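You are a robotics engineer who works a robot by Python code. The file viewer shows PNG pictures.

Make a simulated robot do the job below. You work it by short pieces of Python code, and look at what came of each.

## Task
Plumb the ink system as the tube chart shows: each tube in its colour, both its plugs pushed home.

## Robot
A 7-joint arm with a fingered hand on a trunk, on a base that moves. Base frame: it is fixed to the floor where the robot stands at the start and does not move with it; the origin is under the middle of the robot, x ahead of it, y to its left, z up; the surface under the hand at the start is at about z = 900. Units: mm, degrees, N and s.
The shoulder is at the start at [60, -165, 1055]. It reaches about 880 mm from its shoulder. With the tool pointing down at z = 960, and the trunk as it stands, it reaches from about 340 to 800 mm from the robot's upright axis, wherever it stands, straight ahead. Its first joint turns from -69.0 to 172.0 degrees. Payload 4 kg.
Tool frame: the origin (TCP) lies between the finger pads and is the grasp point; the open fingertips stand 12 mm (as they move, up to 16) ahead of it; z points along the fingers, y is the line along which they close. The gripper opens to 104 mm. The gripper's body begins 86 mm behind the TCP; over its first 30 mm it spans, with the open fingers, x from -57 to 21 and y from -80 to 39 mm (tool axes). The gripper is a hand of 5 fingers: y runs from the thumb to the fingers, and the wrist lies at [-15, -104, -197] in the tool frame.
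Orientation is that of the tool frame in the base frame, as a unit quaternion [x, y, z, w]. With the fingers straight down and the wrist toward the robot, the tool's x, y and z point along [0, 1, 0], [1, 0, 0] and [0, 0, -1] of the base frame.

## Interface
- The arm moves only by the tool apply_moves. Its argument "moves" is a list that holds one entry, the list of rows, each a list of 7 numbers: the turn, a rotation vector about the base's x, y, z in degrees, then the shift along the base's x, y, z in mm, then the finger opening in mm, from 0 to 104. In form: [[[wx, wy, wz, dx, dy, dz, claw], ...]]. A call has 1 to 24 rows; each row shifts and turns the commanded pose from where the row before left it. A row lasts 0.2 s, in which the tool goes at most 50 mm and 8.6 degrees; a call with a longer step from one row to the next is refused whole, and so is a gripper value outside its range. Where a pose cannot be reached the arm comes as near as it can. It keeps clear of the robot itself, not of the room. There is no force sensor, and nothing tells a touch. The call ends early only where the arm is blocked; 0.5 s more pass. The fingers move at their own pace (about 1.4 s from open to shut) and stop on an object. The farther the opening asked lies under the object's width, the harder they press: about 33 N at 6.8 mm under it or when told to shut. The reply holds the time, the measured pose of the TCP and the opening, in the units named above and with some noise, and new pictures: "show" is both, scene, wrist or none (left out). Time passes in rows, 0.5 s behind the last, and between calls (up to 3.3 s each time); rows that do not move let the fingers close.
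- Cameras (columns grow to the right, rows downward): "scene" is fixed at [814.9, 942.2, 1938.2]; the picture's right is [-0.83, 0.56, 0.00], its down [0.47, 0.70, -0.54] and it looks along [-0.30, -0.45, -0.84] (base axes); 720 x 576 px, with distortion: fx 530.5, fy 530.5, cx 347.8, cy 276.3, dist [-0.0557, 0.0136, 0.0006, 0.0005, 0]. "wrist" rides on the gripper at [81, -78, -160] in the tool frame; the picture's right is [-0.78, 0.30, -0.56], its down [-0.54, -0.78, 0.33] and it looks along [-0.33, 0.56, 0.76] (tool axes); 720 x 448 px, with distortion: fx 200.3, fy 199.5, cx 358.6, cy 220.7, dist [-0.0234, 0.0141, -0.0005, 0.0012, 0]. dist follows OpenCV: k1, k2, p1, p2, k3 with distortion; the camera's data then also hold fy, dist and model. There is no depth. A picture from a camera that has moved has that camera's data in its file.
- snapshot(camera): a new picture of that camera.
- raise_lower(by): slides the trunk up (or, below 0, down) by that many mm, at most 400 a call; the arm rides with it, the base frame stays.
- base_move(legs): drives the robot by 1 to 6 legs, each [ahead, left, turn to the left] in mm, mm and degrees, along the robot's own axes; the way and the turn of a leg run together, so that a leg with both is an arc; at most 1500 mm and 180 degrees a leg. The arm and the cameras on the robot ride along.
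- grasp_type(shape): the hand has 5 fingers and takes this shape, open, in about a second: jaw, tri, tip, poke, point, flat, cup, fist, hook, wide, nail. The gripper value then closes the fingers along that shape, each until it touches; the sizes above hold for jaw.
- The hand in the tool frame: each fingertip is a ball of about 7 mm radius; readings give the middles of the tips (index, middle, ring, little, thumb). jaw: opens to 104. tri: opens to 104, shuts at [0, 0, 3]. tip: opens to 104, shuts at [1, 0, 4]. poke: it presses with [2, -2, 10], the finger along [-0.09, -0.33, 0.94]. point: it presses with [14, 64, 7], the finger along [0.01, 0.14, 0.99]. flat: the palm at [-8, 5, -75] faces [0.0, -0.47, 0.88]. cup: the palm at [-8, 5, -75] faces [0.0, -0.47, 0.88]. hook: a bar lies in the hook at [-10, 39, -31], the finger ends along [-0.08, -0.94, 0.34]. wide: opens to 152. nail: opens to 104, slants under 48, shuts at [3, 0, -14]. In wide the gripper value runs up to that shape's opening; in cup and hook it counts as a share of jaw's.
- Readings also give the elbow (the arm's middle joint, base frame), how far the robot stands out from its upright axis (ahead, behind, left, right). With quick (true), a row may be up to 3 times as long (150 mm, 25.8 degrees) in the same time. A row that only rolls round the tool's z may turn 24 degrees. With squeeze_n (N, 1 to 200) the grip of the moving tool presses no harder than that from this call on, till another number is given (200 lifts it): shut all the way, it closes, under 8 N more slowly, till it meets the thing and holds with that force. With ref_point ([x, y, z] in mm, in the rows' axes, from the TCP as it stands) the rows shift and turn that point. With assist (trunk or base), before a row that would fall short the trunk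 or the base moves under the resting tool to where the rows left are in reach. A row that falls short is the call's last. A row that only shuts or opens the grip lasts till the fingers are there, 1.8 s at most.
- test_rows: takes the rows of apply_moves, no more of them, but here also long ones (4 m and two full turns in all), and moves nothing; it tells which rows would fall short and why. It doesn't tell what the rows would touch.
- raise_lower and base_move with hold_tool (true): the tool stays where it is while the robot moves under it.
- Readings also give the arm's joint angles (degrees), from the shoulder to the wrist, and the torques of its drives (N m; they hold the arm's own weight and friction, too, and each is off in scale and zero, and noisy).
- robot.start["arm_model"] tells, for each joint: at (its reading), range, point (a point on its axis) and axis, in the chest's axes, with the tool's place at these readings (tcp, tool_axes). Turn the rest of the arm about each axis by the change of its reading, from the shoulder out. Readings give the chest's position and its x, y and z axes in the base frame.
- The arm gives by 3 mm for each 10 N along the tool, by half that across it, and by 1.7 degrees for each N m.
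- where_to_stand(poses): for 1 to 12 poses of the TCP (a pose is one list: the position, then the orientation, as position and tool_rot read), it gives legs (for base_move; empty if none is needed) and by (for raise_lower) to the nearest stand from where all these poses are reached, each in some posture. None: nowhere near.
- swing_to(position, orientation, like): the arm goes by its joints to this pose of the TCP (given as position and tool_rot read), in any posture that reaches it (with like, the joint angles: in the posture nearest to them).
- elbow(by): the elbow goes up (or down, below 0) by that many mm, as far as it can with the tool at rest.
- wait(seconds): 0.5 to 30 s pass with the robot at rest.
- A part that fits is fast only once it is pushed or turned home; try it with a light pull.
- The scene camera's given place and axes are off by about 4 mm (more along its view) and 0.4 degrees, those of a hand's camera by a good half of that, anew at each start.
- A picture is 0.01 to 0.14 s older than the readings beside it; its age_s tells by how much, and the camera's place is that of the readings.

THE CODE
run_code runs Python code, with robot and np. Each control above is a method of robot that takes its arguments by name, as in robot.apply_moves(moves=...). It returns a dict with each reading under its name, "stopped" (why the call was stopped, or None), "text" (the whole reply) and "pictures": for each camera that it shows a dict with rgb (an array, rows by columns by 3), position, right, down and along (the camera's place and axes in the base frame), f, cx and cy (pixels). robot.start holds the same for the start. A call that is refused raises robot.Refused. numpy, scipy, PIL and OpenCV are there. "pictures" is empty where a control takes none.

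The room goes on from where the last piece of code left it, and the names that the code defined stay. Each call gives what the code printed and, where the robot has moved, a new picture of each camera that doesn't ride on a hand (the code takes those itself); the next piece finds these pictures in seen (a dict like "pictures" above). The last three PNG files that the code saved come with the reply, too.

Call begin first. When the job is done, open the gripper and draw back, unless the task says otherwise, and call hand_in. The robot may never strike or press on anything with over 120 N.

Request:
begin()

```text
The code runs in /workdir/runs/start0.
time: 0.0
position: [284.5, 129.0, 1130.0]
tool_rot: [0.707, 0.707, 0.0, -0.001]
opening: 103.7
shape: jaw
fingertips: [[5.9, 57.9, 2.9], [-10.1, 58.9, 3.6], [-27.5, 58.4, 0.2], [-42.7, 57.1, -19.3], [0.9, -58.3, 2.1]]
joint angles: [130.6, 4.5, -66.6, 110.8, 102.4, -110.7, 109.3]
joint torques: [11.83, 3.34, 5.36, -4.44, -0.75, -0.2, 0.11]
elbow: [313.8, -170.5, 1284.4]
trunk travel left (down, up): [-550.0, 360.0]
robot x, y, heading: [0.2, 0.3, -0.2]
stands out: [396.0, 240.0, 240.0, 247.0]
chest position: [1.6, -1.0, 1054.7]
chest axes: [[1.0, 0.0, -0.0018], [0.0, 1.0, 0.0007], [0.0018, -0.0007, 1.0]]
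at 0 s; pictures: scene
```

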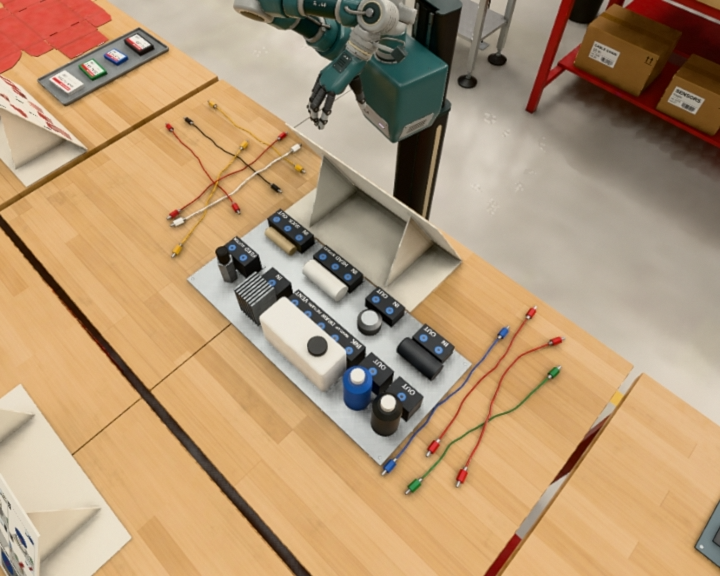

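```python
import numpy as np, cv2
from PIL import Image
print(robot.start.keys())
print(robot.start['arm_model'])
s=robot.snapshot(camera='scene'); w=robot.snapshot(camera='wrist')
print(s['text']); print(w['text'])
ps=s['pictures']['scene']; pw=w['pictures']['wrist']
print({k:v for k,v in ps.items() if k!='rgb'}); print({k:v for k,v in pw.items() if k!='rgb'})
Image.fromarray(ps['rgb']).resize((1440,1152),Image.LANCZOS).save('s.png')
Image.fromarray(pw['rgb']).resize((1440,896),Image.LANCZOS).save('w.png')
```

```text
dict_keys(['stopped', 'text', 'time', 'position', 'tool_rot', 'opening', 'shape', 'fingertips', 'joint angles', 'joint torques', 'elbow', 'trunk travel left (down, up)', 'robot x, y, heading', 'stands out', 'chest position', 'chest axes', 'pictures', 'arm_model'])
{'at': [130.65, 4.51, -66.58, 110.76, 102.4, -110.66, 109.27], 'range': [[-66.0, 170.0], [-23.0, 147.0], [-147.0, 147.0], [2.0, 144.0], [-164.0, 164.0], [-115.0, 115.0], [-172.0, 172.0]], 'point': [[58.1, -94.2, 0.1], [58.1, -164.2, 0.1], [135.2, -172.2, 66.5], [310.8, -172.5, 228.3], [276.5, -77.1, 252.6], [176.6, 115.2, 273.2], [209.8, 115.1, 229.3]], 'axis': [[0.0, -1.0, 0.0007], [0.6527, -0.0005, -0.7576], [0.7552, -0.0782, 0.6508], [-0.6226, -0.3958, 0.675], [-0.4592, 0.8833, 0.0944], [0.7526, 0.3304, 0.5696], [0.6036, -0.0003, -0.7973]], 'slides': [False, False, False, False, False, False, False], 'tcp': [281.4, 130.1, 76.2], 'tool_axes': [[-0.0001, 1.0, -0.0005], [1.0, 0.0001, 0.0022], [0.0022, -0.0005, -1.0]]}
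taken
taken
{'position': array([ 814.9,  942.2, 1938.2]), 'right': array([-0.8284,  0.5602,  0.    ]), 'down': array([ 0.4707,  0.6961, -0.5422]), 'along': array([-0.3037, -0.4491, -0.8403]), 'f': 530.5, 'cx': 347.8, 'cy': 276.3, 'fy': 530.5, 'dist': array([-0.0557,  0.0136,  0.0006,  0.0005,  0.    ]), 'model': 'radial', 'age_s': 0.126}
{'position': array([ 205.5,  209.2, 1289.2]), 'right': array([ 0.2969, -0.7773,  0.5546]), 'down': array([-0.7778, -0.5337, -0.3319]), 'along': array([ 0.554 , -0.3328, -0.7631]), 'f': 200.3, 'cx': 358.6, 'cy': 220.7, 'fy': 199.5, 'dist': array([-0.0234,  0.0141, -0.0005,  0.0012,  0.    ]), 'model': 'radial', 'age_s': 0.056}
at 0 s; pictures: s.png, w.png
```

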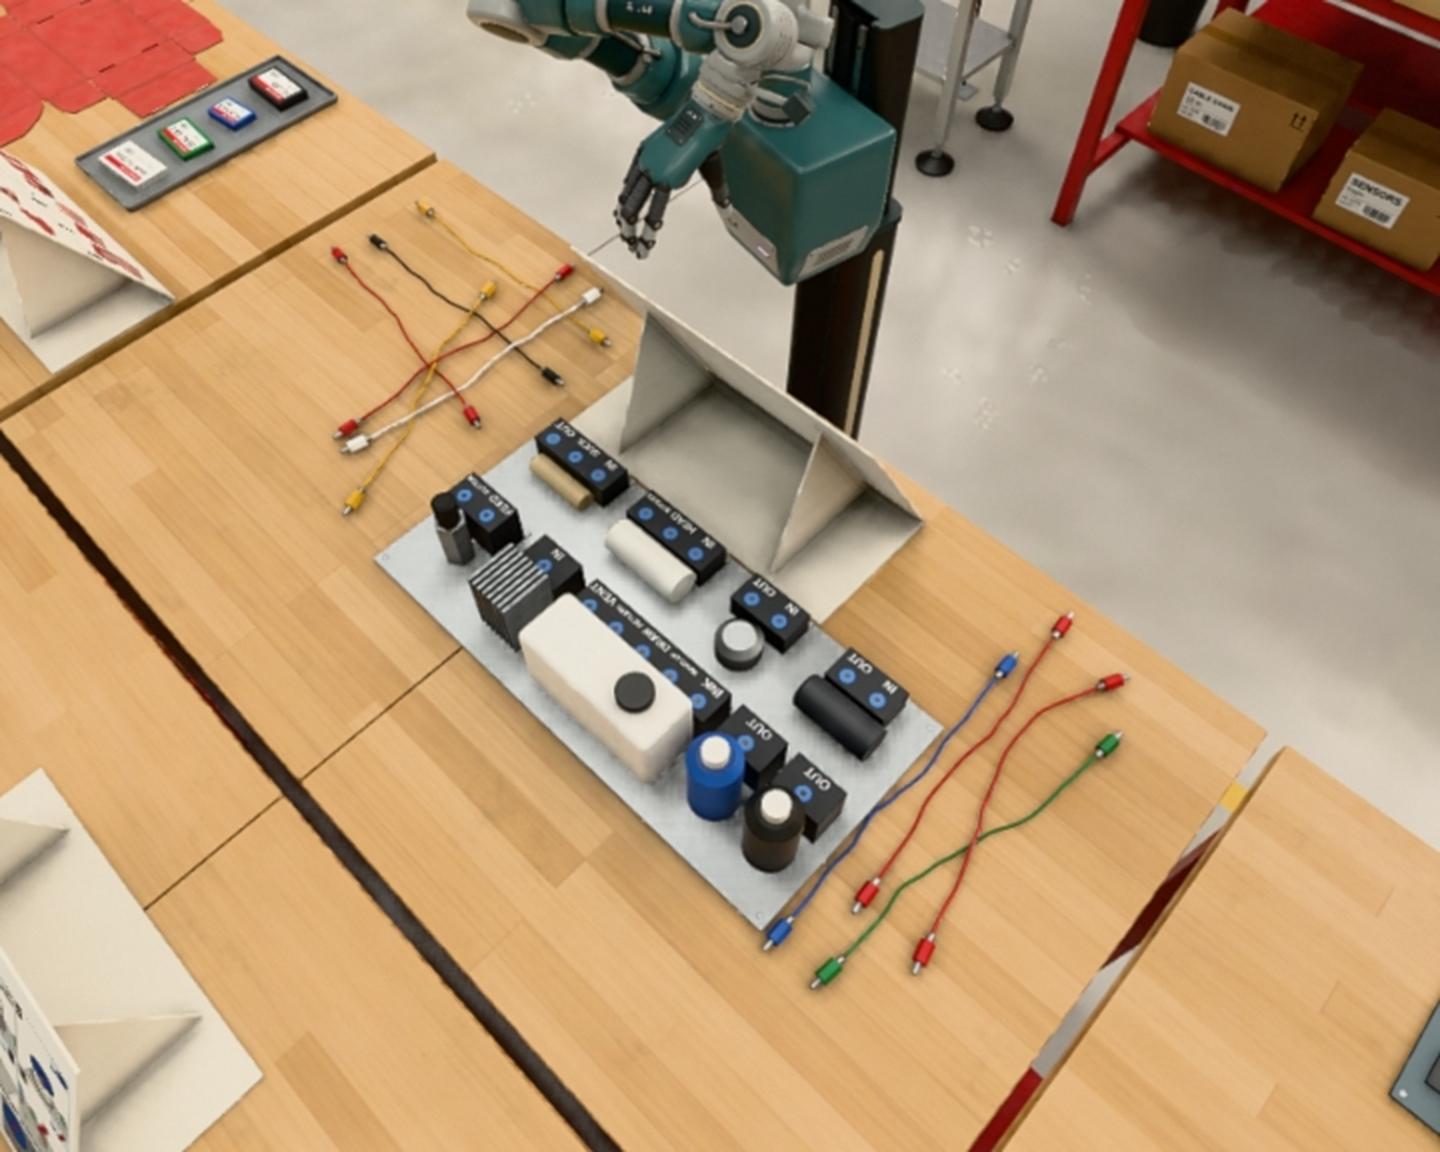

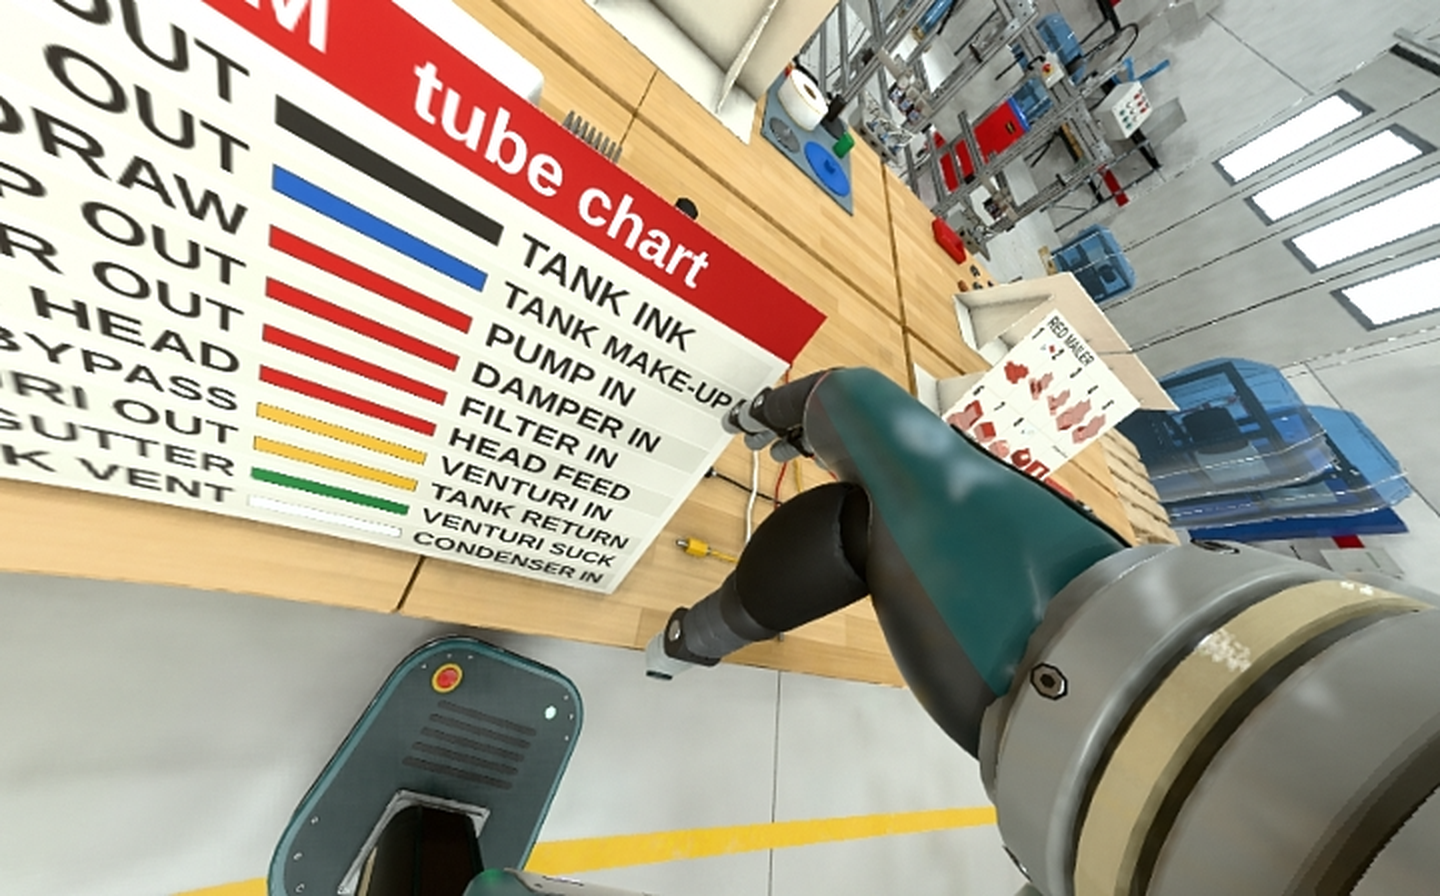

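```python
from scipy.spatial.transform import Rotation as Rot
import pickle, os
from PIL import ImageDraw
def K(c): return np.array([[c['f'],0,c['cx']],[0,c['fy'],c['cy']],[0,0,1.]])
def Rc(c):
    M=np.array([c['right'],c['down'],c['along']],float).T
    u,_,vt=np.linalg.svd(M); return u@vt
def ray(c,uv):
    p=cv2.undistortPointsIter(np.array(uv,float).reshape(-1,1,2),K(c),np.array(c['dist'],float),None,None,(3,50,1e-9)).reshape(-1,2)
    d=np.c_[p,np.ones(len(p))]@Rc(c).T
    d/=np.linalg.norm(d,axis=1)[:,None]
    return d[0] if np.ndim(uv)==1 else d
def onz(c,uv,z):
    d=ray(c,uv); o=np.array(c['position'],float)
    t=(z-o[2])/d[...,2]
    return o+d*np.asarray(t)[...,None]
def proj(c,P):
    P=np.array(P,float); sh=P.shape[:-1]
    q=(P.reshape(-1,3)-c['position'])@Rc(c)
    zz=np.where(q[:,2]>1e-3,q[:,2],1e-3)
    x=q[:,0]/zz;y=q[:,1]/zz
    k1,k2,p1,p2,k3=c['dist']; r2=x*x+y*y
    f=1+k1*r2+k2*r2*r2+k3*r2**3
    xd=x*f+2*p1*x*y+p2*(r2+2*x*x); yd=y*f+p1*(r2+2*y*y)+2*p2*x*y
    return np.stack([c['f']*xd+c['cx'],c['fy']*yd+c['cy']],-1).reshape(sh+(2,))
def ortho(c,x0,x1,y0,y1,z,s=2,grid=50,name=None):
    # up = +x, left = +y
    H=int((x1-x0)*s);W=int((y1-y0)*s)
    X=x1-(np.arange(H)+.5)/s; Y=y1-(np.arange(W)+.5)/s
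    P=np.stack(np.broadcast_arrays(X[:,None],Y[None,:],np.float64(z)),-1)
    uv=np.clip(proj(c,P),-1e4,1e4).astype(np.float32)
    im=cv2.remap(c['rgb'],uv[...,0],uv[...,1],cv2.INTER_CUBIC)
    im=Image.fromarray(im); d=ImageDraw.Draw(im,'RGBA')
    if grid:
        for x in np.arange(np.ceil(x0/grid)*grid,x1+1,grid):
            r=(x1-x)*s; d.line([(0,r),(W,r)],fill=(0,255,255,70)); d.text((2,r+1),str(int(x)),fill=(255,0,255))
        for y in np.arange(np.ceil(y0/grid)*grid,y1+1,grid):
            r=(y1-y)*s; d.line([(r,0),(r,H)],fill=(0,255,255,70)); d.text((r+2,2),str(int(y)),fill=(255,0,255))
    if name: im.save(name)
    return im
def tri(obs):
    A=np.zeros((3,3));b=np.zeros(3)
    for c,uv in obs:
        d=ray(c,uv);M=np.eye(3)-np.outer(d,d);A+=M;b+=M@c['position']
    p=np.linalg.solve(A,b)
    return p,[np.round(proj(c,p)-uv,1) for c,uv in obs]
def crop(c,u0,v0,u1,v1,s=4,name=None,grid=20):
    im=Image.fromarray(c['rgb'][v0:v1,u0:u1]).resize(((u1-u0)*s,(v1-v0)*s),Image.BICUBIC)
    d=ImageDraw.Draw(im,'RGBA')
    if grid:
        for u in range(int(np.ceil(u0/grid)*grid),u1,grid):
            x=(u-u0+.5)*s; d.line([(x,0),(x,8)],fill=(255,0,255,255)); d.text((x+2,8),str(u),fill=(255,0,255))
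        for v in range(int(np.ceil(v0/grid)*grid),v1,grid):
            y=(v-v0+.5)*s; d.line([(0,y),(8,y)],fill=(255,0,255,255)); d.text((10,y-5),str(v),fill=(255,0,255))
    if name: im.save(name)
    return im
np.set_printoptions(precision=2,suppress=True,linewidth=160)
ps0=ps; pw0=pw
ortho(ps,200,850,-450,850,900,s=1.2,name='o.png')
print(tri([(ps,(570/2,245/2)),(pw,(826/2,318/2))]))
print(tri([(ps,(600/2,340/2)),(pw,(697/2,548/2))]))
print(onz(ps,(921/2,523/2),900),onz(pw,(611/2,593/2),900))
```

```text
(array([ 423.49,  117.15, 1159.91]), [array([-0.8, -1.4]), array([-2.8,  0. ])])
(array([352.09,  17.65, 889.95]), [array([-1.7, -1.6]), array([-2.8,  0.1])])
[194.24 502.66 900.  ] [272.09  85.68 900.  ]
at 0 s; pictures: o.png
```

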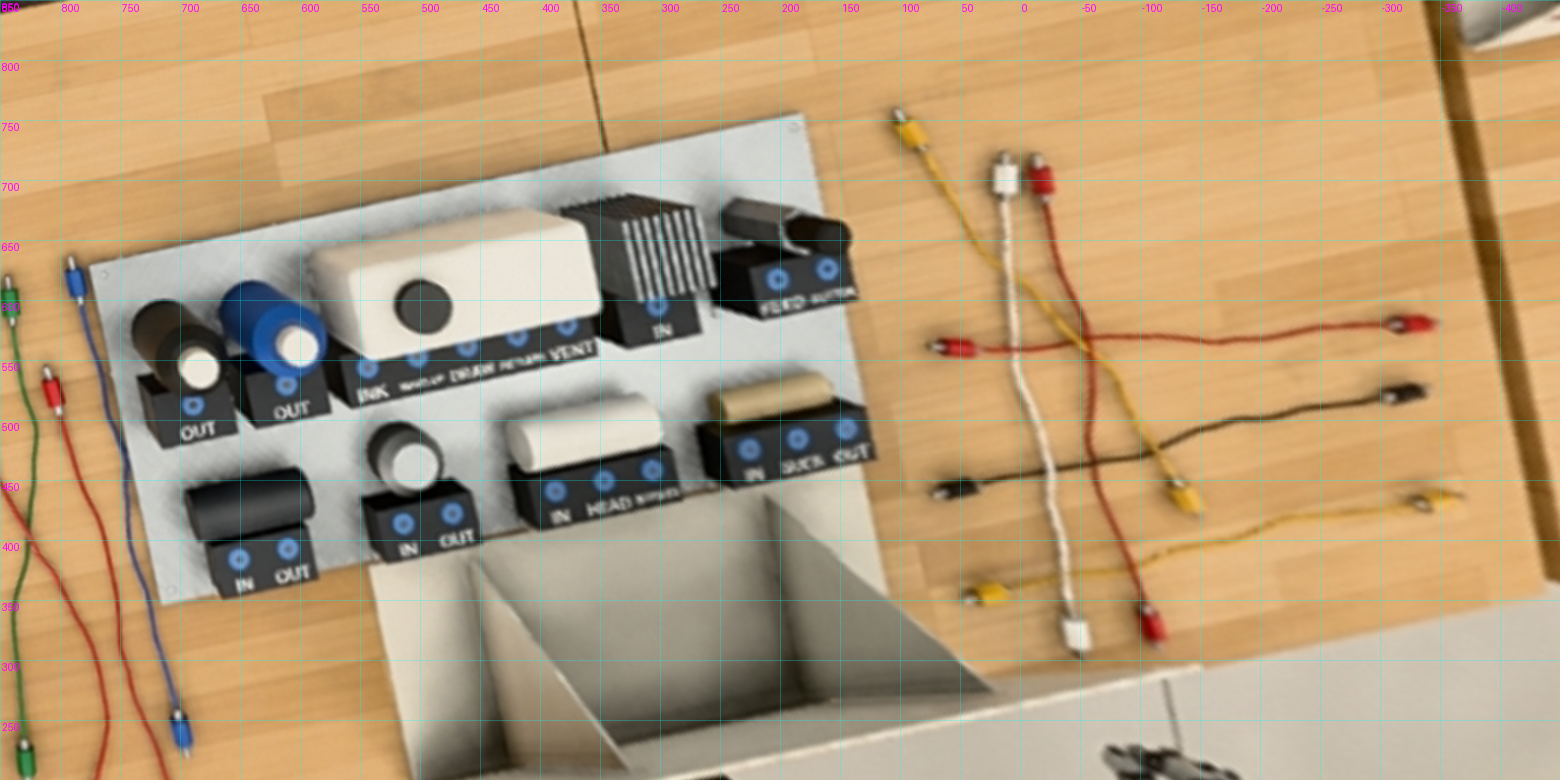

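```python
import time
ST={'r':robot.start,'claw':104.}
LOG=[]
def upd(r):
    if 'position' in r: ST['r']=r
    if r.get('stopped'): print('STOPPED:',r['stopped'])
    return r
def pose():
    r=ST['r']; return np.array(r['position'],float),Rot.from_quat(r['tool_rot']).as_matrix()
def rows_to(p0,R0,p1,R1,claw,step=40,ang=7):
    dp=np.array(p1,float)-p0; rv=Rot.from_matrix(R1@R0.T).as_rotvec(degrees=True)
    n=max(1,int(np.ceil(np.linalg.norm(dp)/step)),int(np.ceil(np.linalg.norm(rv)/ang)))
    return [list(rv/n)+list(dp/n)+[claw]]*n
def send(rows,**kw):
    r=None
    for i in range(0,len(rows),24):
        r=upd(robot.apply_moves(moves=[[[float(x) for x in q] for q in rows[i:i+24]]],**kw))
        if r.get('stopped'): break
    return r
def go(p=None,R=None,claw=None,step=40,ang=7,**kw):
    p0,R0=pose()
    if p is None:p=p0
    if R is None:R=R0
    if claw is not None: ST['claw']=claw
    return send(rows_to(p0,R0,p,R,ST['claw'],step,ang),**kw)
def snap(cam='wrist'):
    c=robot.snapshot(camera=cam)['pictures'][cam]; c=dict(c); c['r']={k:v for k,v in ST['r'].items() if k not in('pictures','text')}
    return c
def show(c,name,s=2):
    Image.fromarray(c['rgb']).resize((c['rgb'].shape[1]*s,c['rgb'].shape[0]*s),Image.LANCZOS).save(name)
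p0,R0=pose()
rows=rows_to(p0,R0,[230,280,1200],R0,104)
print(robot.test_rows(moves=[[[float(x) for x in q] for q in rows]])['text'])
print(robot.test_rows(moves=[[[0,0,0,-20,150,40,104]]])['text'])
print(onz(ps,[(1265/2,735/2),(440/2,160/2),(0,425/2),(300/2,785/2)],900))
```

```text
would fall short: row 5 (row 5: the arm would meet the robot's body; short by 9.0 mm and 0.0 degrees; the last pose is in reach with the trunk moved by 100.0 mm; with assist the robot looks for a place from which the rows are in reach)
fingertips at the last pose, as now bent (base frame): [[288.0, 286.0, 1198.0], [289.0, 269.0, 1197.0], [289.0, 252.0, 1201.0], [287.0, 237.0, 1220.0], [171.0, 280.0, 1199.0]]
every row is in reach
fingertips at the last pose, as now bent (base frame): [[322.0, 285.0, 1168.0], [323.0, 268.0, 1167.0], [323.0, 251.0, 1171.0], [321.0, 236.0, 1190.0], [205.0, 279.0, 1169.0]]
[[  67.27  917.54  900.  ]
 [ 362.03 -436.34  900.  ]
 [1076.32 -281.39  900.  ]
 [ 936.59  394.85  900.  ]]
at 0 s; pictures: scene
```

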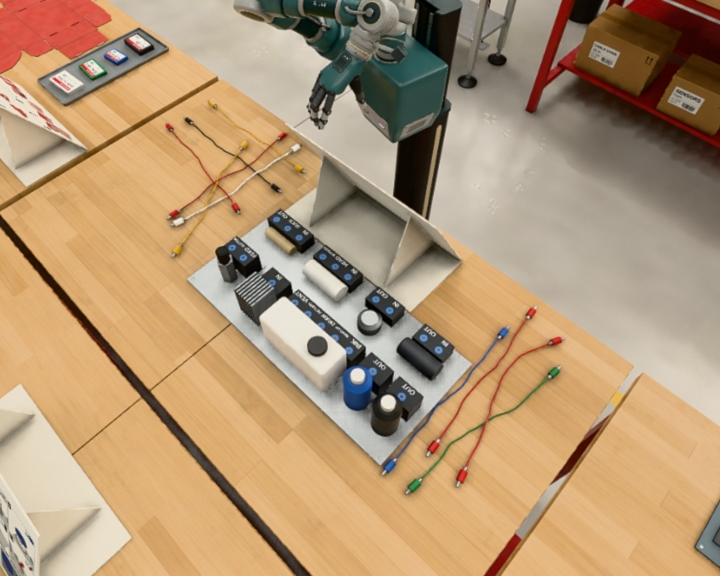

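```python
upd(robot.raise_lower(by=100))
p0,R0=pose()
rows=rows_to(p0,R0,[225,290,1215],R0,104)
t=robot.test_rows(moves=[[[float(x) for x in q] for q in rows]])['text'];print(t)
if t.startswith('every'):
    r=send(rows); print(r['text'])
c1=snap(); show(c1,'w.png')
```

```text
would fall short: row 5 (row 5: the arm would meet the robot's body; short by 12.0 mm and 0.0 degrees; no clear posture reaches the last pose from here; it does with the base 71.0 mm ahead and 71.0 to the left; it does with the tool turned by [0.0, 15.0, 0.0] degrees about the base axes; with assist the robot looks for a place from which the rows are in reach)
fingertips at the last pose, as now bent (base frame): [[282.0, 296.0, 1212.0], [283.0, 279.0, 1211.0], [283.0, 262.0, 1215.0], [281.0, 247.0, 1234.0], [165.0, 290.0, 1213.0]]
at 2 s; pictures: scene, w.png
```

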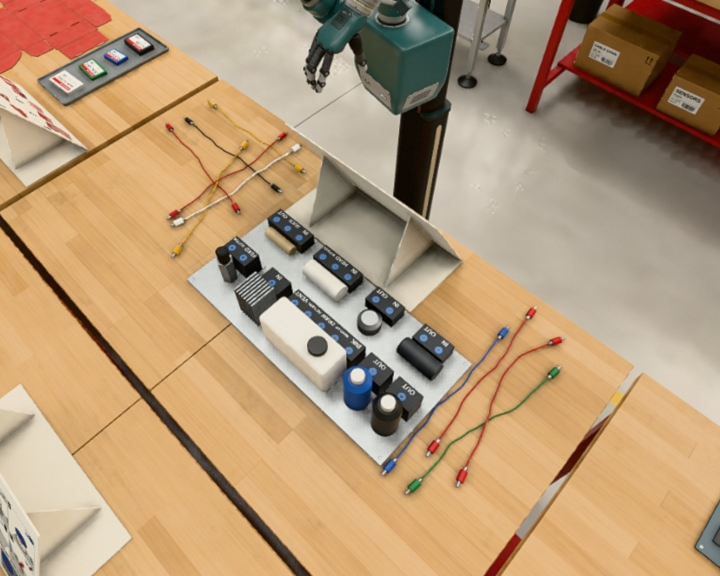

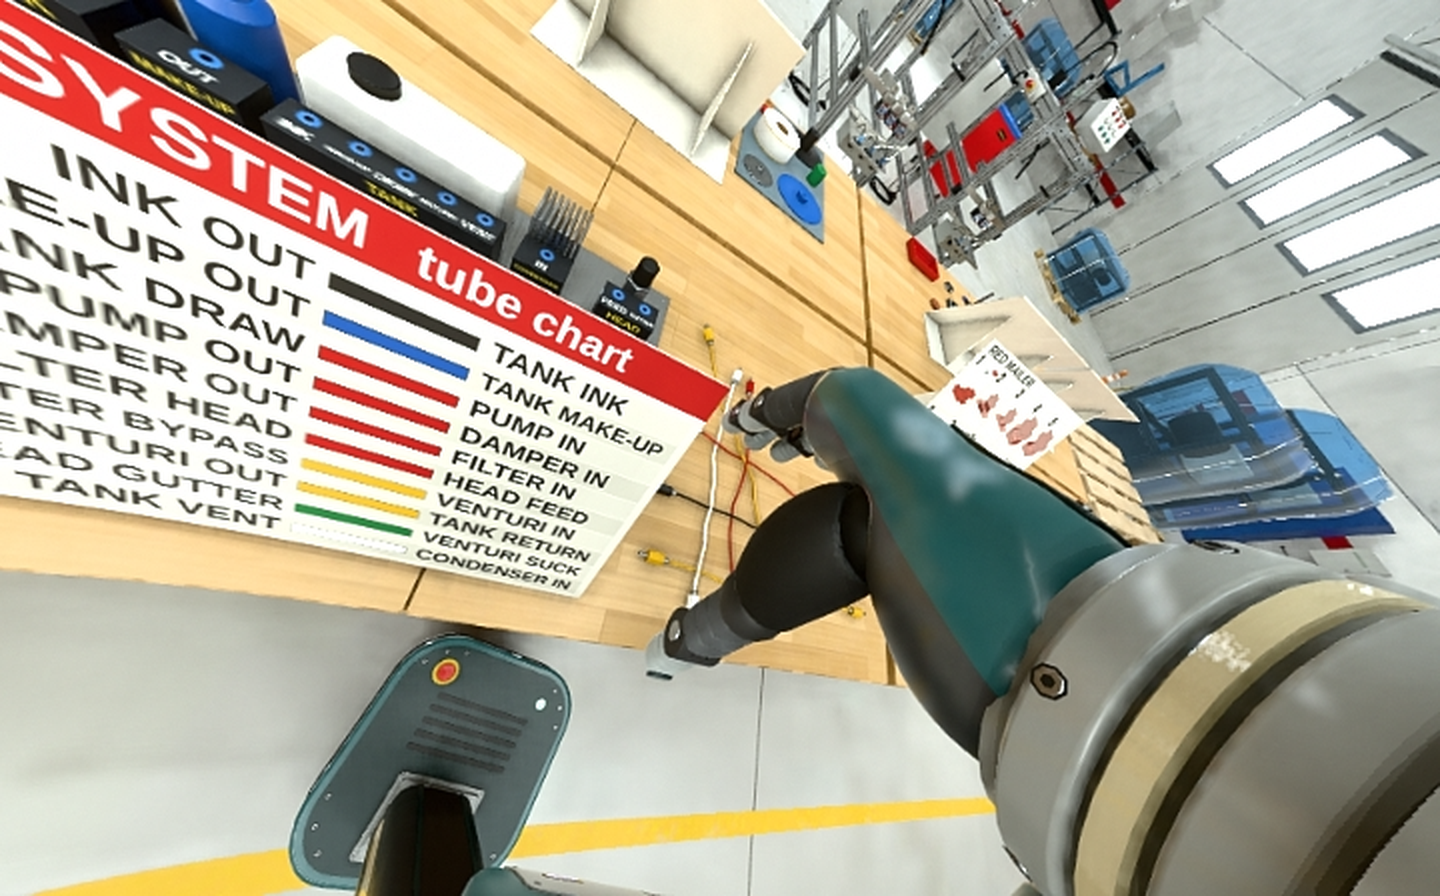

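```python
r=upd(robot.base_move(legs=[[0,0,12.3],[0,130,0]])); print(r['text'])
c2=snap(); show(c2,'w.png')
```

```text
time: 4.4
position: [222.7, 312.1, 1231.5]
tool_rot: [0.627, 0.779, 0.001, 0.0]
opening: 103.7
shape: jaw
fingertips: [[5.9, 57.9, 2.9], [-10.1, 58.9, 3.6], [-27.5, 58.4, 0.2], [-42.7, 57.1, -19.3], [0.9, -58.3, 2.1]]
joint angles: [130.9, 4.5, -66.5, 110.4, 102.6, -110.7, 109.0]
joint torques: [12.09, 3.36, 5.18, -4.24, -0.75, -0.24, 0.06]
elbow: [314.0, 19.9, 1383.8]
trunk travel left (down, up): [-648.0, 262.0]
robot x, y, heading: [-29.0, 123.3, 12.2]
stands out: [395.0, 240.0, 240.0, 246.0]
chest position: [-25.7, 125.0, 1152.5]
chest axes: [[0.9768, 0.214, -0.0017], [-0.214, 0.9768, 0.0002], [0.0017, 0.0001, 1.0]]
at 4 s; pictures: scene, w.png
```

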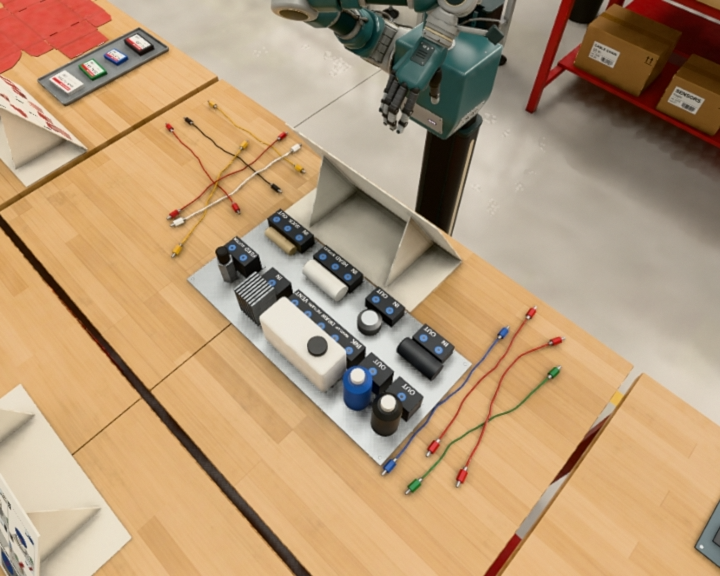

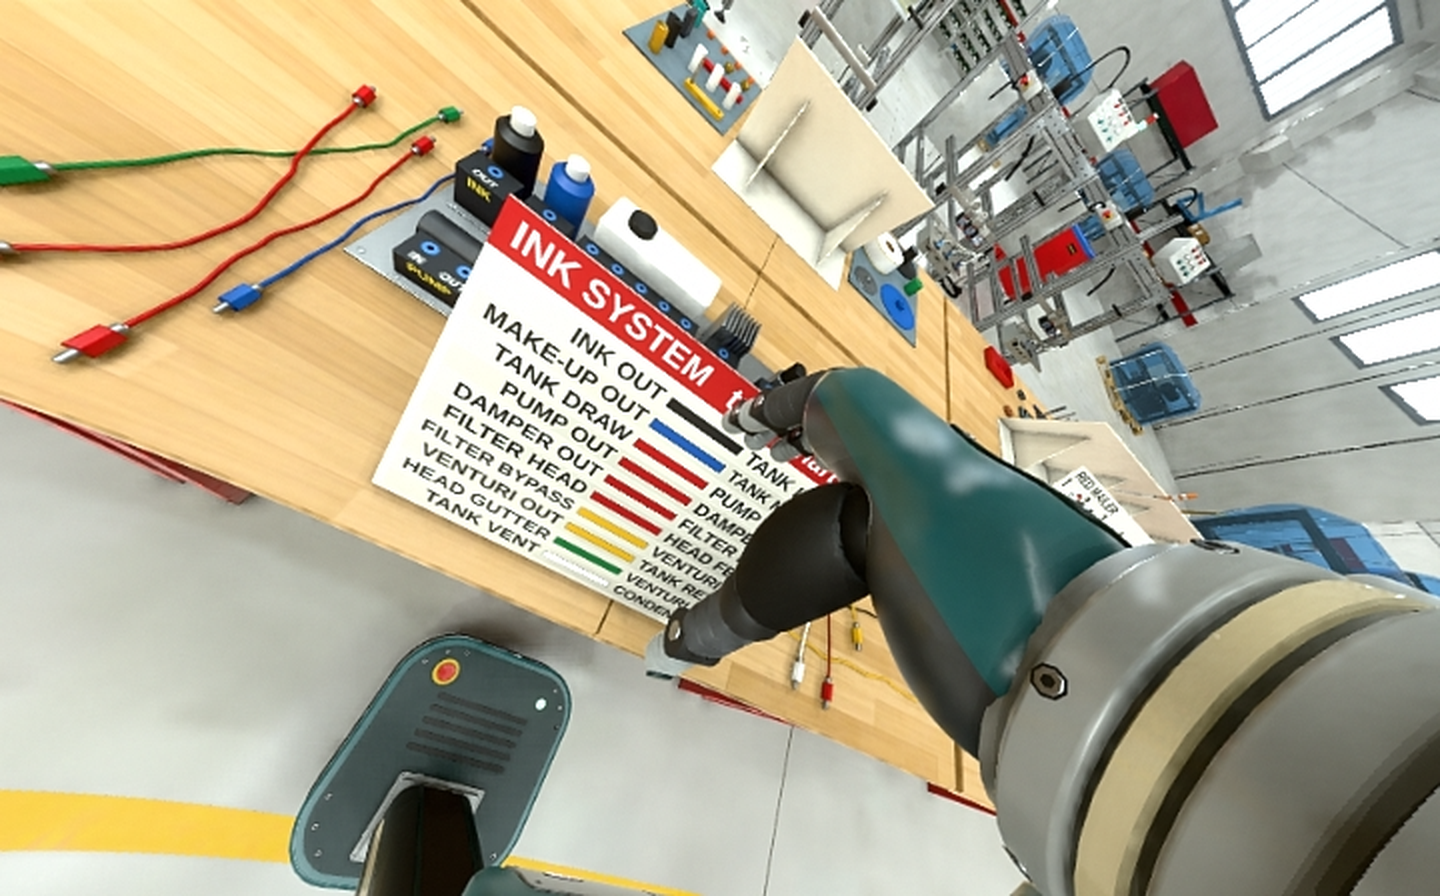

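```python
r=upd(robot.raise_lower(by=100))
for sh in ['tip','tri','nail']:
    r=upd(robot.grasp_type(shape=sh)); print(sh,r['opening'],r['fingertips'])
    for cl in [40,26,14]:
        r=go(claw=cl); r=send([[0,0,0,0,0,0,cl]]); print('  ',cl,r['opening'],r['fingertips'])
    c=snap(); s=snap('scene')
    a=crop(c,280,150,500,370,s=4); b=crop(s,330,0,480,150,s=6)
    im=Image.new('RGB',(880+900,900)); im.paste(a,(0,0)); im.paste(b,(880,0)); im.save(sh+'.png')
    ST['claw']=104
```

```text
tip 103.2 [[1.4, 58.1, 3.2], [-9.2, -4.2, -42.1], [-25.1, -5.9, -51.6], [-37.2, -8.3, -55.5], [0.9, -58.3, 2.1]]
   40 41.2 [[1.1, 27.0, 3.7], [-9.1, -4.2, -46.7], [-25.4, -7.5, -55.0], [-36.7, -7.6, -62.7], [-0.8, -27.0, 3.2]]
   26 24.3 [[0.0, 19.9, 3.8], [-9.7, -3.3, -47.1], [-24.4, -6.9, -55.0], [-36.5, -8.3, -61.6], [-0.1, -20.1, 3.6]]
   14 16.0 [[0.9, 13.9, 4.0], [-8.9, -4.3, -47.1], [-25.9, -6.9, -55.4], [-35.6, -8.1, -62.3], [0.5, -15.1, 2.5]]
tri 94.3 [[8.0, 58.3, 2.6], [-9.9, 52.3, 4.6], [-25.9, -6.9, -55.4], [-35.6, -8.1, -62.3], [0.2, -58.6, 2.2]]
   40 40.0 [[9.0, 27.3, 4.0], [-8.5, 27.1, 4.3], [-25.9, -6.9, -55.4], [-35.6, -8.1, -62.3], [0.2, -27.9, 3.1]]
   26 26.2 [[9.5, 19.4, 4.4], [-9.8, 19.9, 3.6], [-25.9, -6.9, -55.4], [-37.1, -8.4, -62.4], [-0.4, -21.7, 2.5]]
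   14 12.5 [[9.2, 13.7, 3.6], [-9.5, 13.9, 4.6], [-25.9, -6.9, -55.4], [-37.1, -8.4, -62.4], [0.7, -15.2, 3.0]]
nail 90.4 [[-0.3, 57.8, 1.9], [-9.0, -3.5, -45.5], [-25.9, -6.9, -55.4], [-37.1, -8.4, -62.4], [0.6, -58.9, 0.6]]
   40 41.1 [[1.0, 27.1, -13.5], [-8.8, -4.1, -47.2], [-25.9, -6.9, -55.4], [-37.1, -8.4, -62.4], [0.7, -27.6, -15.5]]
   26 25.5 [[1.4, 19.9, -14.6], [-8.6, -3.9, -46.9], [-25.5, -6.6, -55.0], [-35.6, -7.6, -62.2], [1.5, -20.5, -15.5]]
   14 13.5 [[3.2, 13.7, -13.5], [-9.3, -4.6, -46.8], [-24.9, -7.4, -55.2], [-35.6, -7.6, -62.2], [2.8, -14.2, -15.2]]
at 26 s; pictures: scene, tip.png, tri.png, nail.png
```

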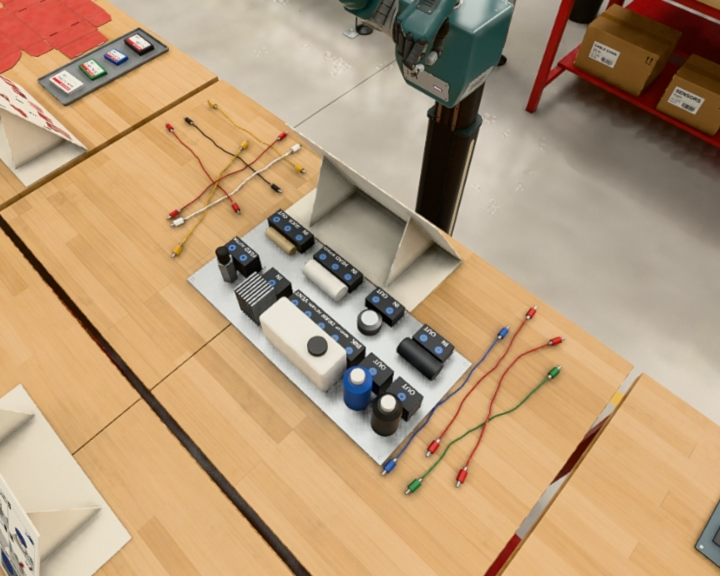

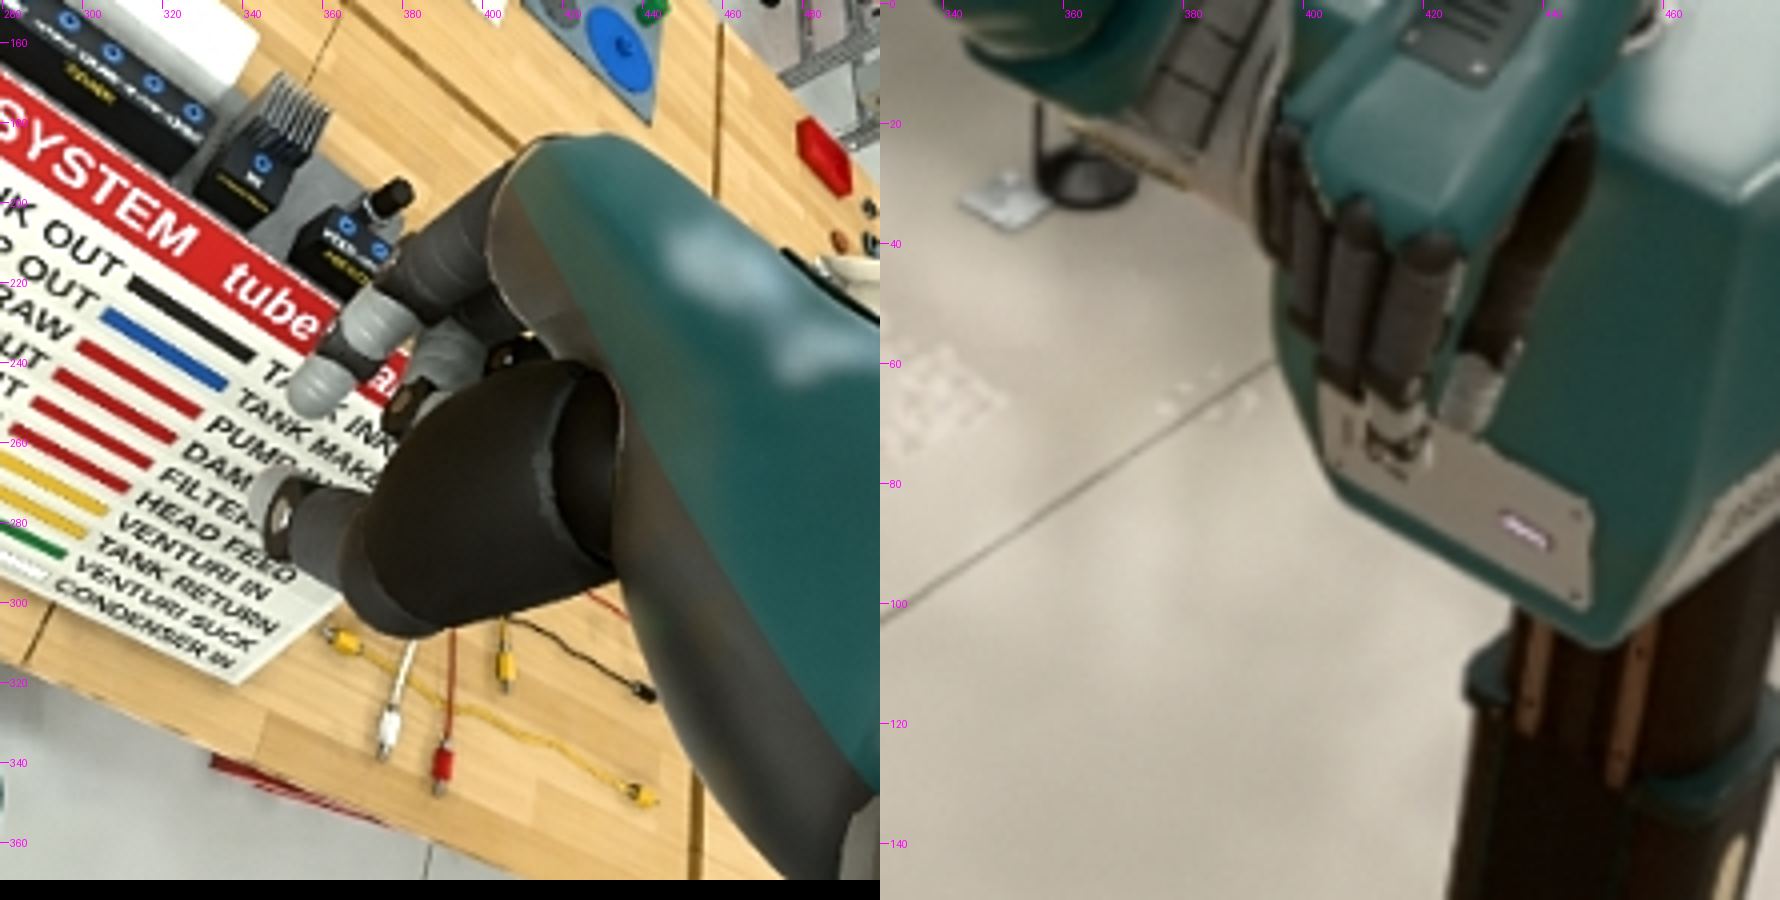

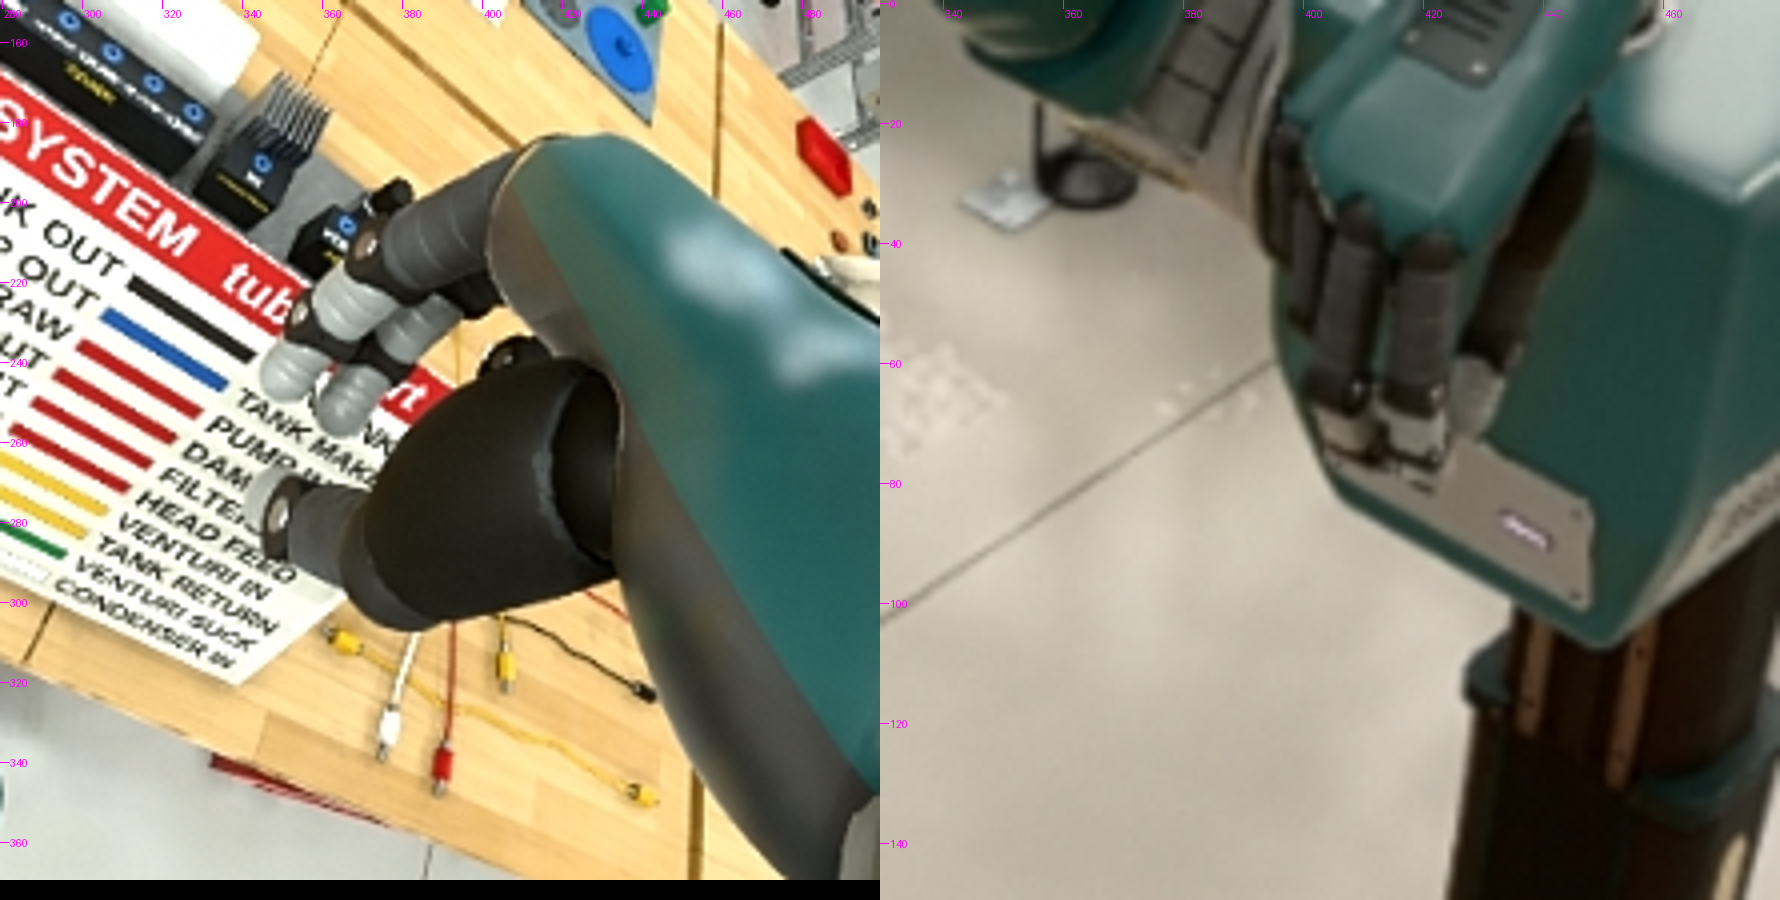

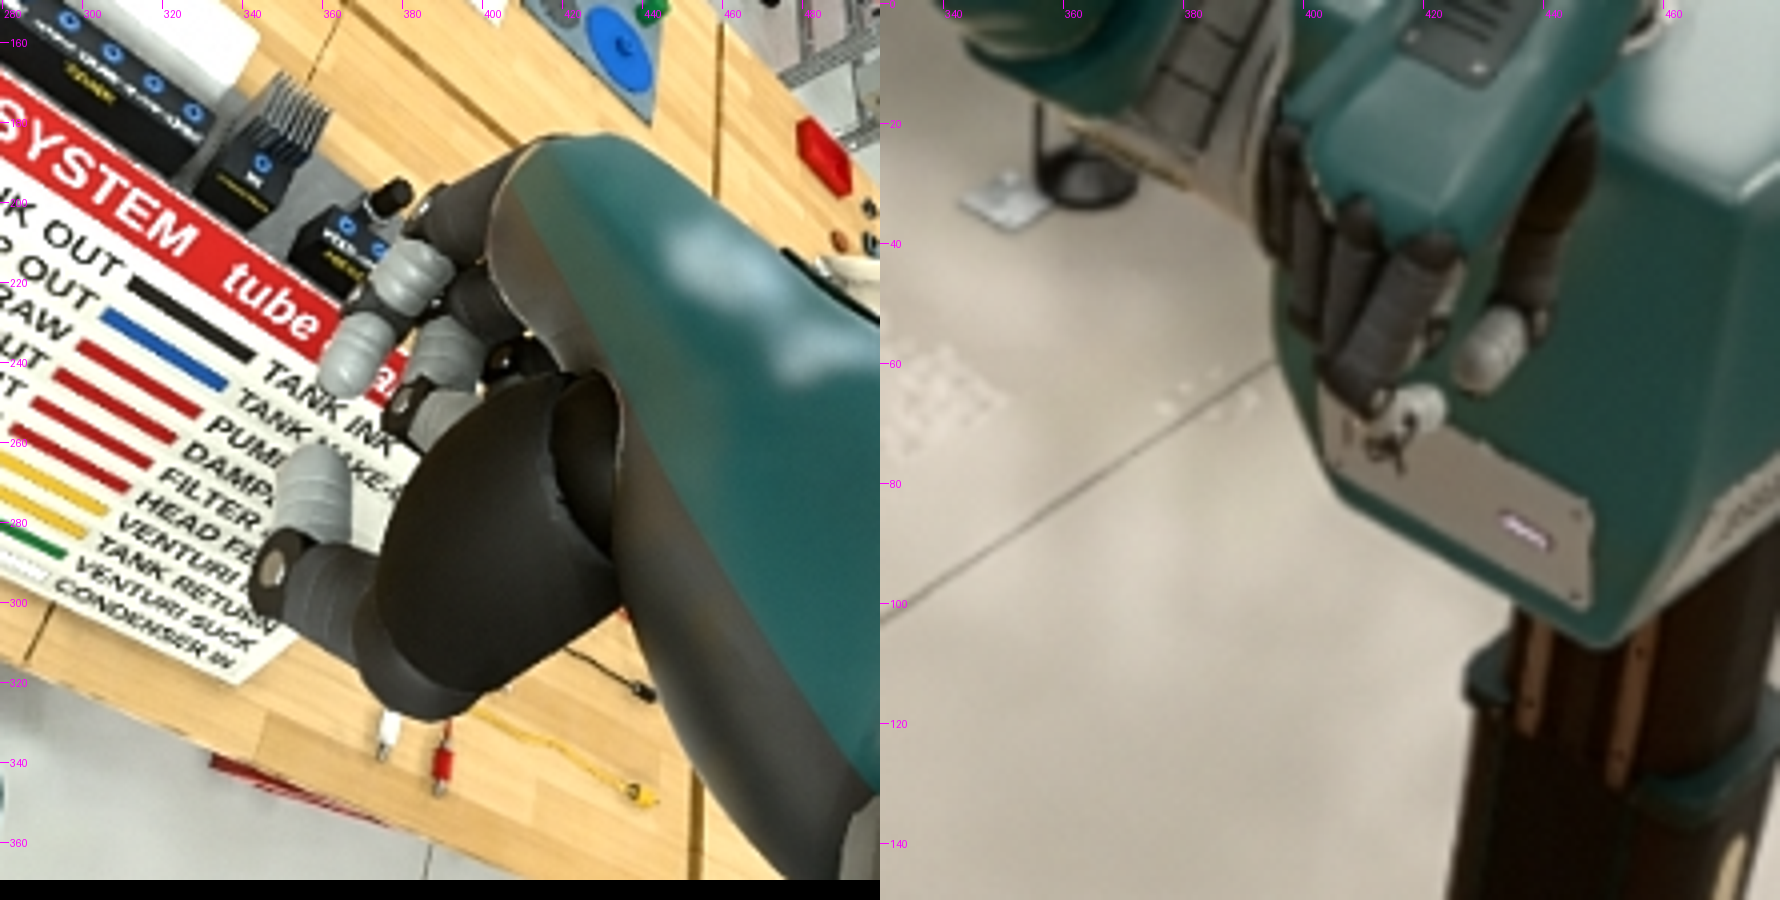

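```python
AM=robot.start['arm_model']
Q0=np.array(AM['at']); QR=np.array(AM['range']); JP=np.array(AM['point']); JA=np.array(AM['axis']); JA/=np.linalg.norm(JA,axis=1)[:,None]
T0p=np.array(AM['tcp']); T0R=np.array(AM['tool_axes']).T
def rod(a,t):
    Kx=np.array([[0,-a[2],a[1]],[a[2],0,-a[0]],[-a[1],a[0],0]]); return np.eye(3)+np.sin(t)*Kx+(1-np.cos(t))*Kx@Kx
def fk(q):
    R=np.eye(3);t=np.zeros(3);P=[];A=[]
    for i in range(7):
        P.append(R@JP[i]+t);A.append(R@JA[i])
        Ri=rod(JA[i],np.radians(q[i]-Q0[i])); t=t+R@(JP[i]-Ri@JP[i]); R=R@Ri
    return R@T0p+t,R@T0R,np.array(P),np.array(A)
TH=np.radians(12.3)
RT=np.array([[np.cos(TH),-np.sin(TH),0],[np.sin(TH),np.cos(TH),0],[0,0,1]])
def B(p): return np.array(p,float)@RT.T   # table -> base
def T(p): return np.array(p,float)@RT     # base -> table
def camT(c):
    d=dict(c)
    for k in ('position','right','down','along'): d[k]=T(c[k])
    return d
def poseT():
    p,R=pose(); return T(p),RT.T@R
def chestT():
    r=ST['r']; return T(r['chest position']),RT.T@np.array(r['chest axes']).T
UP=np.array([0,0,1.])
def hz(a): return np.array([np.cos(np.radians(a)),np.sin(np.radians(a)),0])
def Rins(psi,th=45):
    s,c=np.sin(np.radians(th)),np.cos(np.radians(th));h=hz(psi)
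    z=-c*UP+s*h;x=s*UP+c*h;return np.array([x,np.cross(z,x),z]).T
def Rpick(phi,th=45):
    s,c=np.sin(np.radians(th)),np.cos(np.radians(th));a=hz(phi)
    z=c*a-s*UP;x=-s*a-c*UP;return np.array([x,np.cross(z,x),z]).T
def ik(p,R,q,ch,it=60,elb=0.0):
    cp,cR=ch; p=cR.T@(np.array(p)-cp);R=cR.T@R;q=np.array(q,float)
    mid=QR.mean(1);half=(QR[:,1]-QR[:,0])/2
    for k in range(it):
        tp,tR,P,A=fk(q)
        e=np.r_[p-tp,200*Rot.from_matrix(R@tR.T).as_rotvec()]
        J=np.vstack([np.cross(A,tp-P).T,200*A.T])
        Ji=J.T@np.linalg.inv(J@J.T+100*np.eye(6))
        x=(q-mid)/half
        g=-0.15*x**5*(k<it-8)
        dq=Ji@e+(np.eye(7)-Ji@J)@g
        m=np.abs(dq).max()
        if m>0.3:dq*=0.3/m
        q=np.clip(q+np.degrees(dq),QR[:,0]+1,QR[:,1]-1)
    tp,tR,P,A=fk(q)
    e=np.r_[p-tp,200*Rot.from_matrix(R@tR.T).as_rotvec()]
    return q,np.linalg.norm(e),P@cR.T+cp
r=upd(robot.grasp_type(shape='tip')); ST['claw']=104
print(r['text'])
cp,cR=chestT(); tp,tR,P,A=fk(r['joint angles']); print(cp+cR@tp,poseT()[0]); print(cR@tR,poseT()[1])
rng=np.random.default_rng(0)
def iks(p,R,ch,n=14):
    out=[]
    for i in range(n):
        q=rng.uniform(QR[:,0]*.8,QR[:,1]*.8); q[0]=rng.uniform(0,130);q[1]=rng.uniform(0,100)
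        q,e,P=ik(p,R,q,ch)
        if e<1: out.append((np.min(np.minimum(q-QR[:,0],QR[:,1]-q)),q,P))
    out.sort(key=lambda t:-t[0]); return out
ch=(np.array([150,450,1410.]),np.eye(3))
for psi in range(-180,180,30):
    o=iks([620,300,965],Rins(psi),ch)
    print(psi,[(round(m),q.round(),P[3].round()) for m,q,P in o[:1]],len(o))
```

```text
time: 26.8
position: [222.4, 311.8, 1330.9]
tool_rot: [0.628, 0.778, 0.001, 0.0]
opening: 98.0
shape: tip
fingertips: [[-0.5, 56.0, 3.0], [-9.3, -4.6, -46.8], [-24.9, -7.4, -55.2], [-35.6, -7.6, -62.2], [1.0, -57.7, 2.4]]
joint angles: [130.9, 4.3, -66.3, 110.4, 102.7, -110.8, 109.2]
joint torques: [11.71, 3.34, 5.26, -4.38, -0.69, -0.21, 0.06]
elbow: [313.6, 22.0, 1480.0]
trunk travel left (down, up): [-748.0, 162.0]
robot x, y, heading: [-29.0, 123.7, 12.1]
stands out: [395.0, 240.0, 240.0, 246.0]
chest position: [-24.4, 125.2, 1252.5]
chest axes: [[0.9769, 0.2137, -0.0017], [-0.2137, 0.9769, 0.0007], [0.0018, -0.0003, 1.0]]
[ 282.3   258.74 1330.53] [ 283.72  257.26 1330.9 ]
[[-0.  1. -0.]
 [ 1.  0.  0.]
 [ 0. -0. -1.]] [[ 0.  1.  0.]
 [ 1. -0.  0.]
 [ 0.  0. -1.]]
-180 [(17, array([ 62.,  21., -96.,  27., -46.,  98., 103.]), array([ 494.,  183., 1256.]))] 6
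-150 [] 0
-120 [] 0
-90 [(5, array([  69.,    3., -118.,   44.,  -84.,  110.,   60.]), array([ 522.,  283., 1278.]))] 3
-60 [(10, array([  73.,    7., -125.,   69.,  -98.,  105.,   56.]), array([ 530.,  262., 1301.]))] 4
-30 [(13, array([  76.,   11., -131.,   90., -119.,  102.,   51.]), array([ 531.,  234., 1315.]))] 13
0 [(25, array([ -9.,   2., -23., 106., 126.,  78., -49.]), array([ 174.,  282., 1071.]))] 8
30 [(30, array([  0.,  39., -45., 114., -27., -68., 139.]), array([ 224.,   81., 1139.]))] 5
60 [(33, array([ -5.,  49., -33., 111.,  -6., -32., 111.]), array([ 205.,   38., 1176.]))] 12
90 [(46, array([  41.,   64.,  -86.,   98., -116.,   -1., -125.]), array([ 318.,  -12., 1288.]))] 11
120 [(57, array([ 17.,  43., -30.,  79., 104., -58., -24.]), array([ 300.,   59., 1173.]))] 8
150 [(40, array([ 49.,  40., -72.,  56., -52.,  75., 129.]), array([ 416.,   79., 1236.]))] 9
at 27 s; pictures: scene
```

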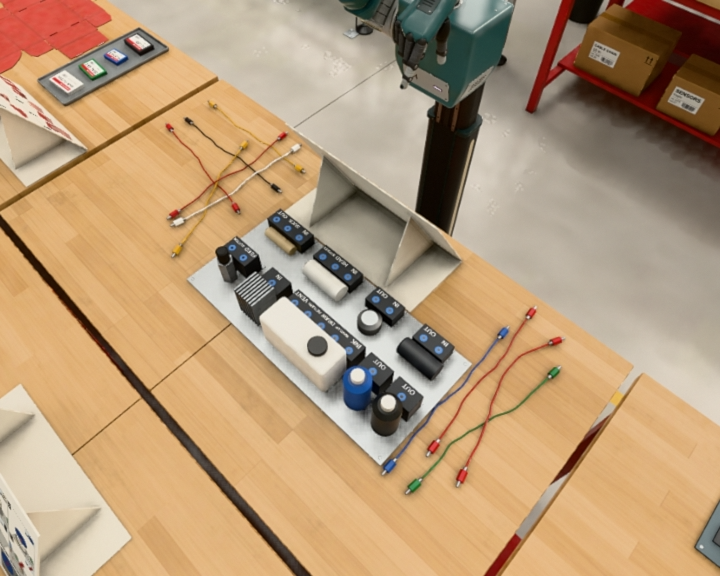

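```python
r=upd(robot.base_move(legs=[[-330,0,0]]))
sA=snap('scene')
r=upd(robot.raise_lower(by=-350)); cA=snap()
r=upd(robot.raise_lower(by=-300)); cB=snap(); sB=snap('scene')
print(poseT()[0],chestT()[0])
show(cA,'a.png');show(cB,'b.png');show(sB,'s.png')
```

```text
[-48.59 258.79 682.1 ] [-327.74  125.7   602.3 ]
at 38 s; pictures: scene, a.png, b.png, s.png
```

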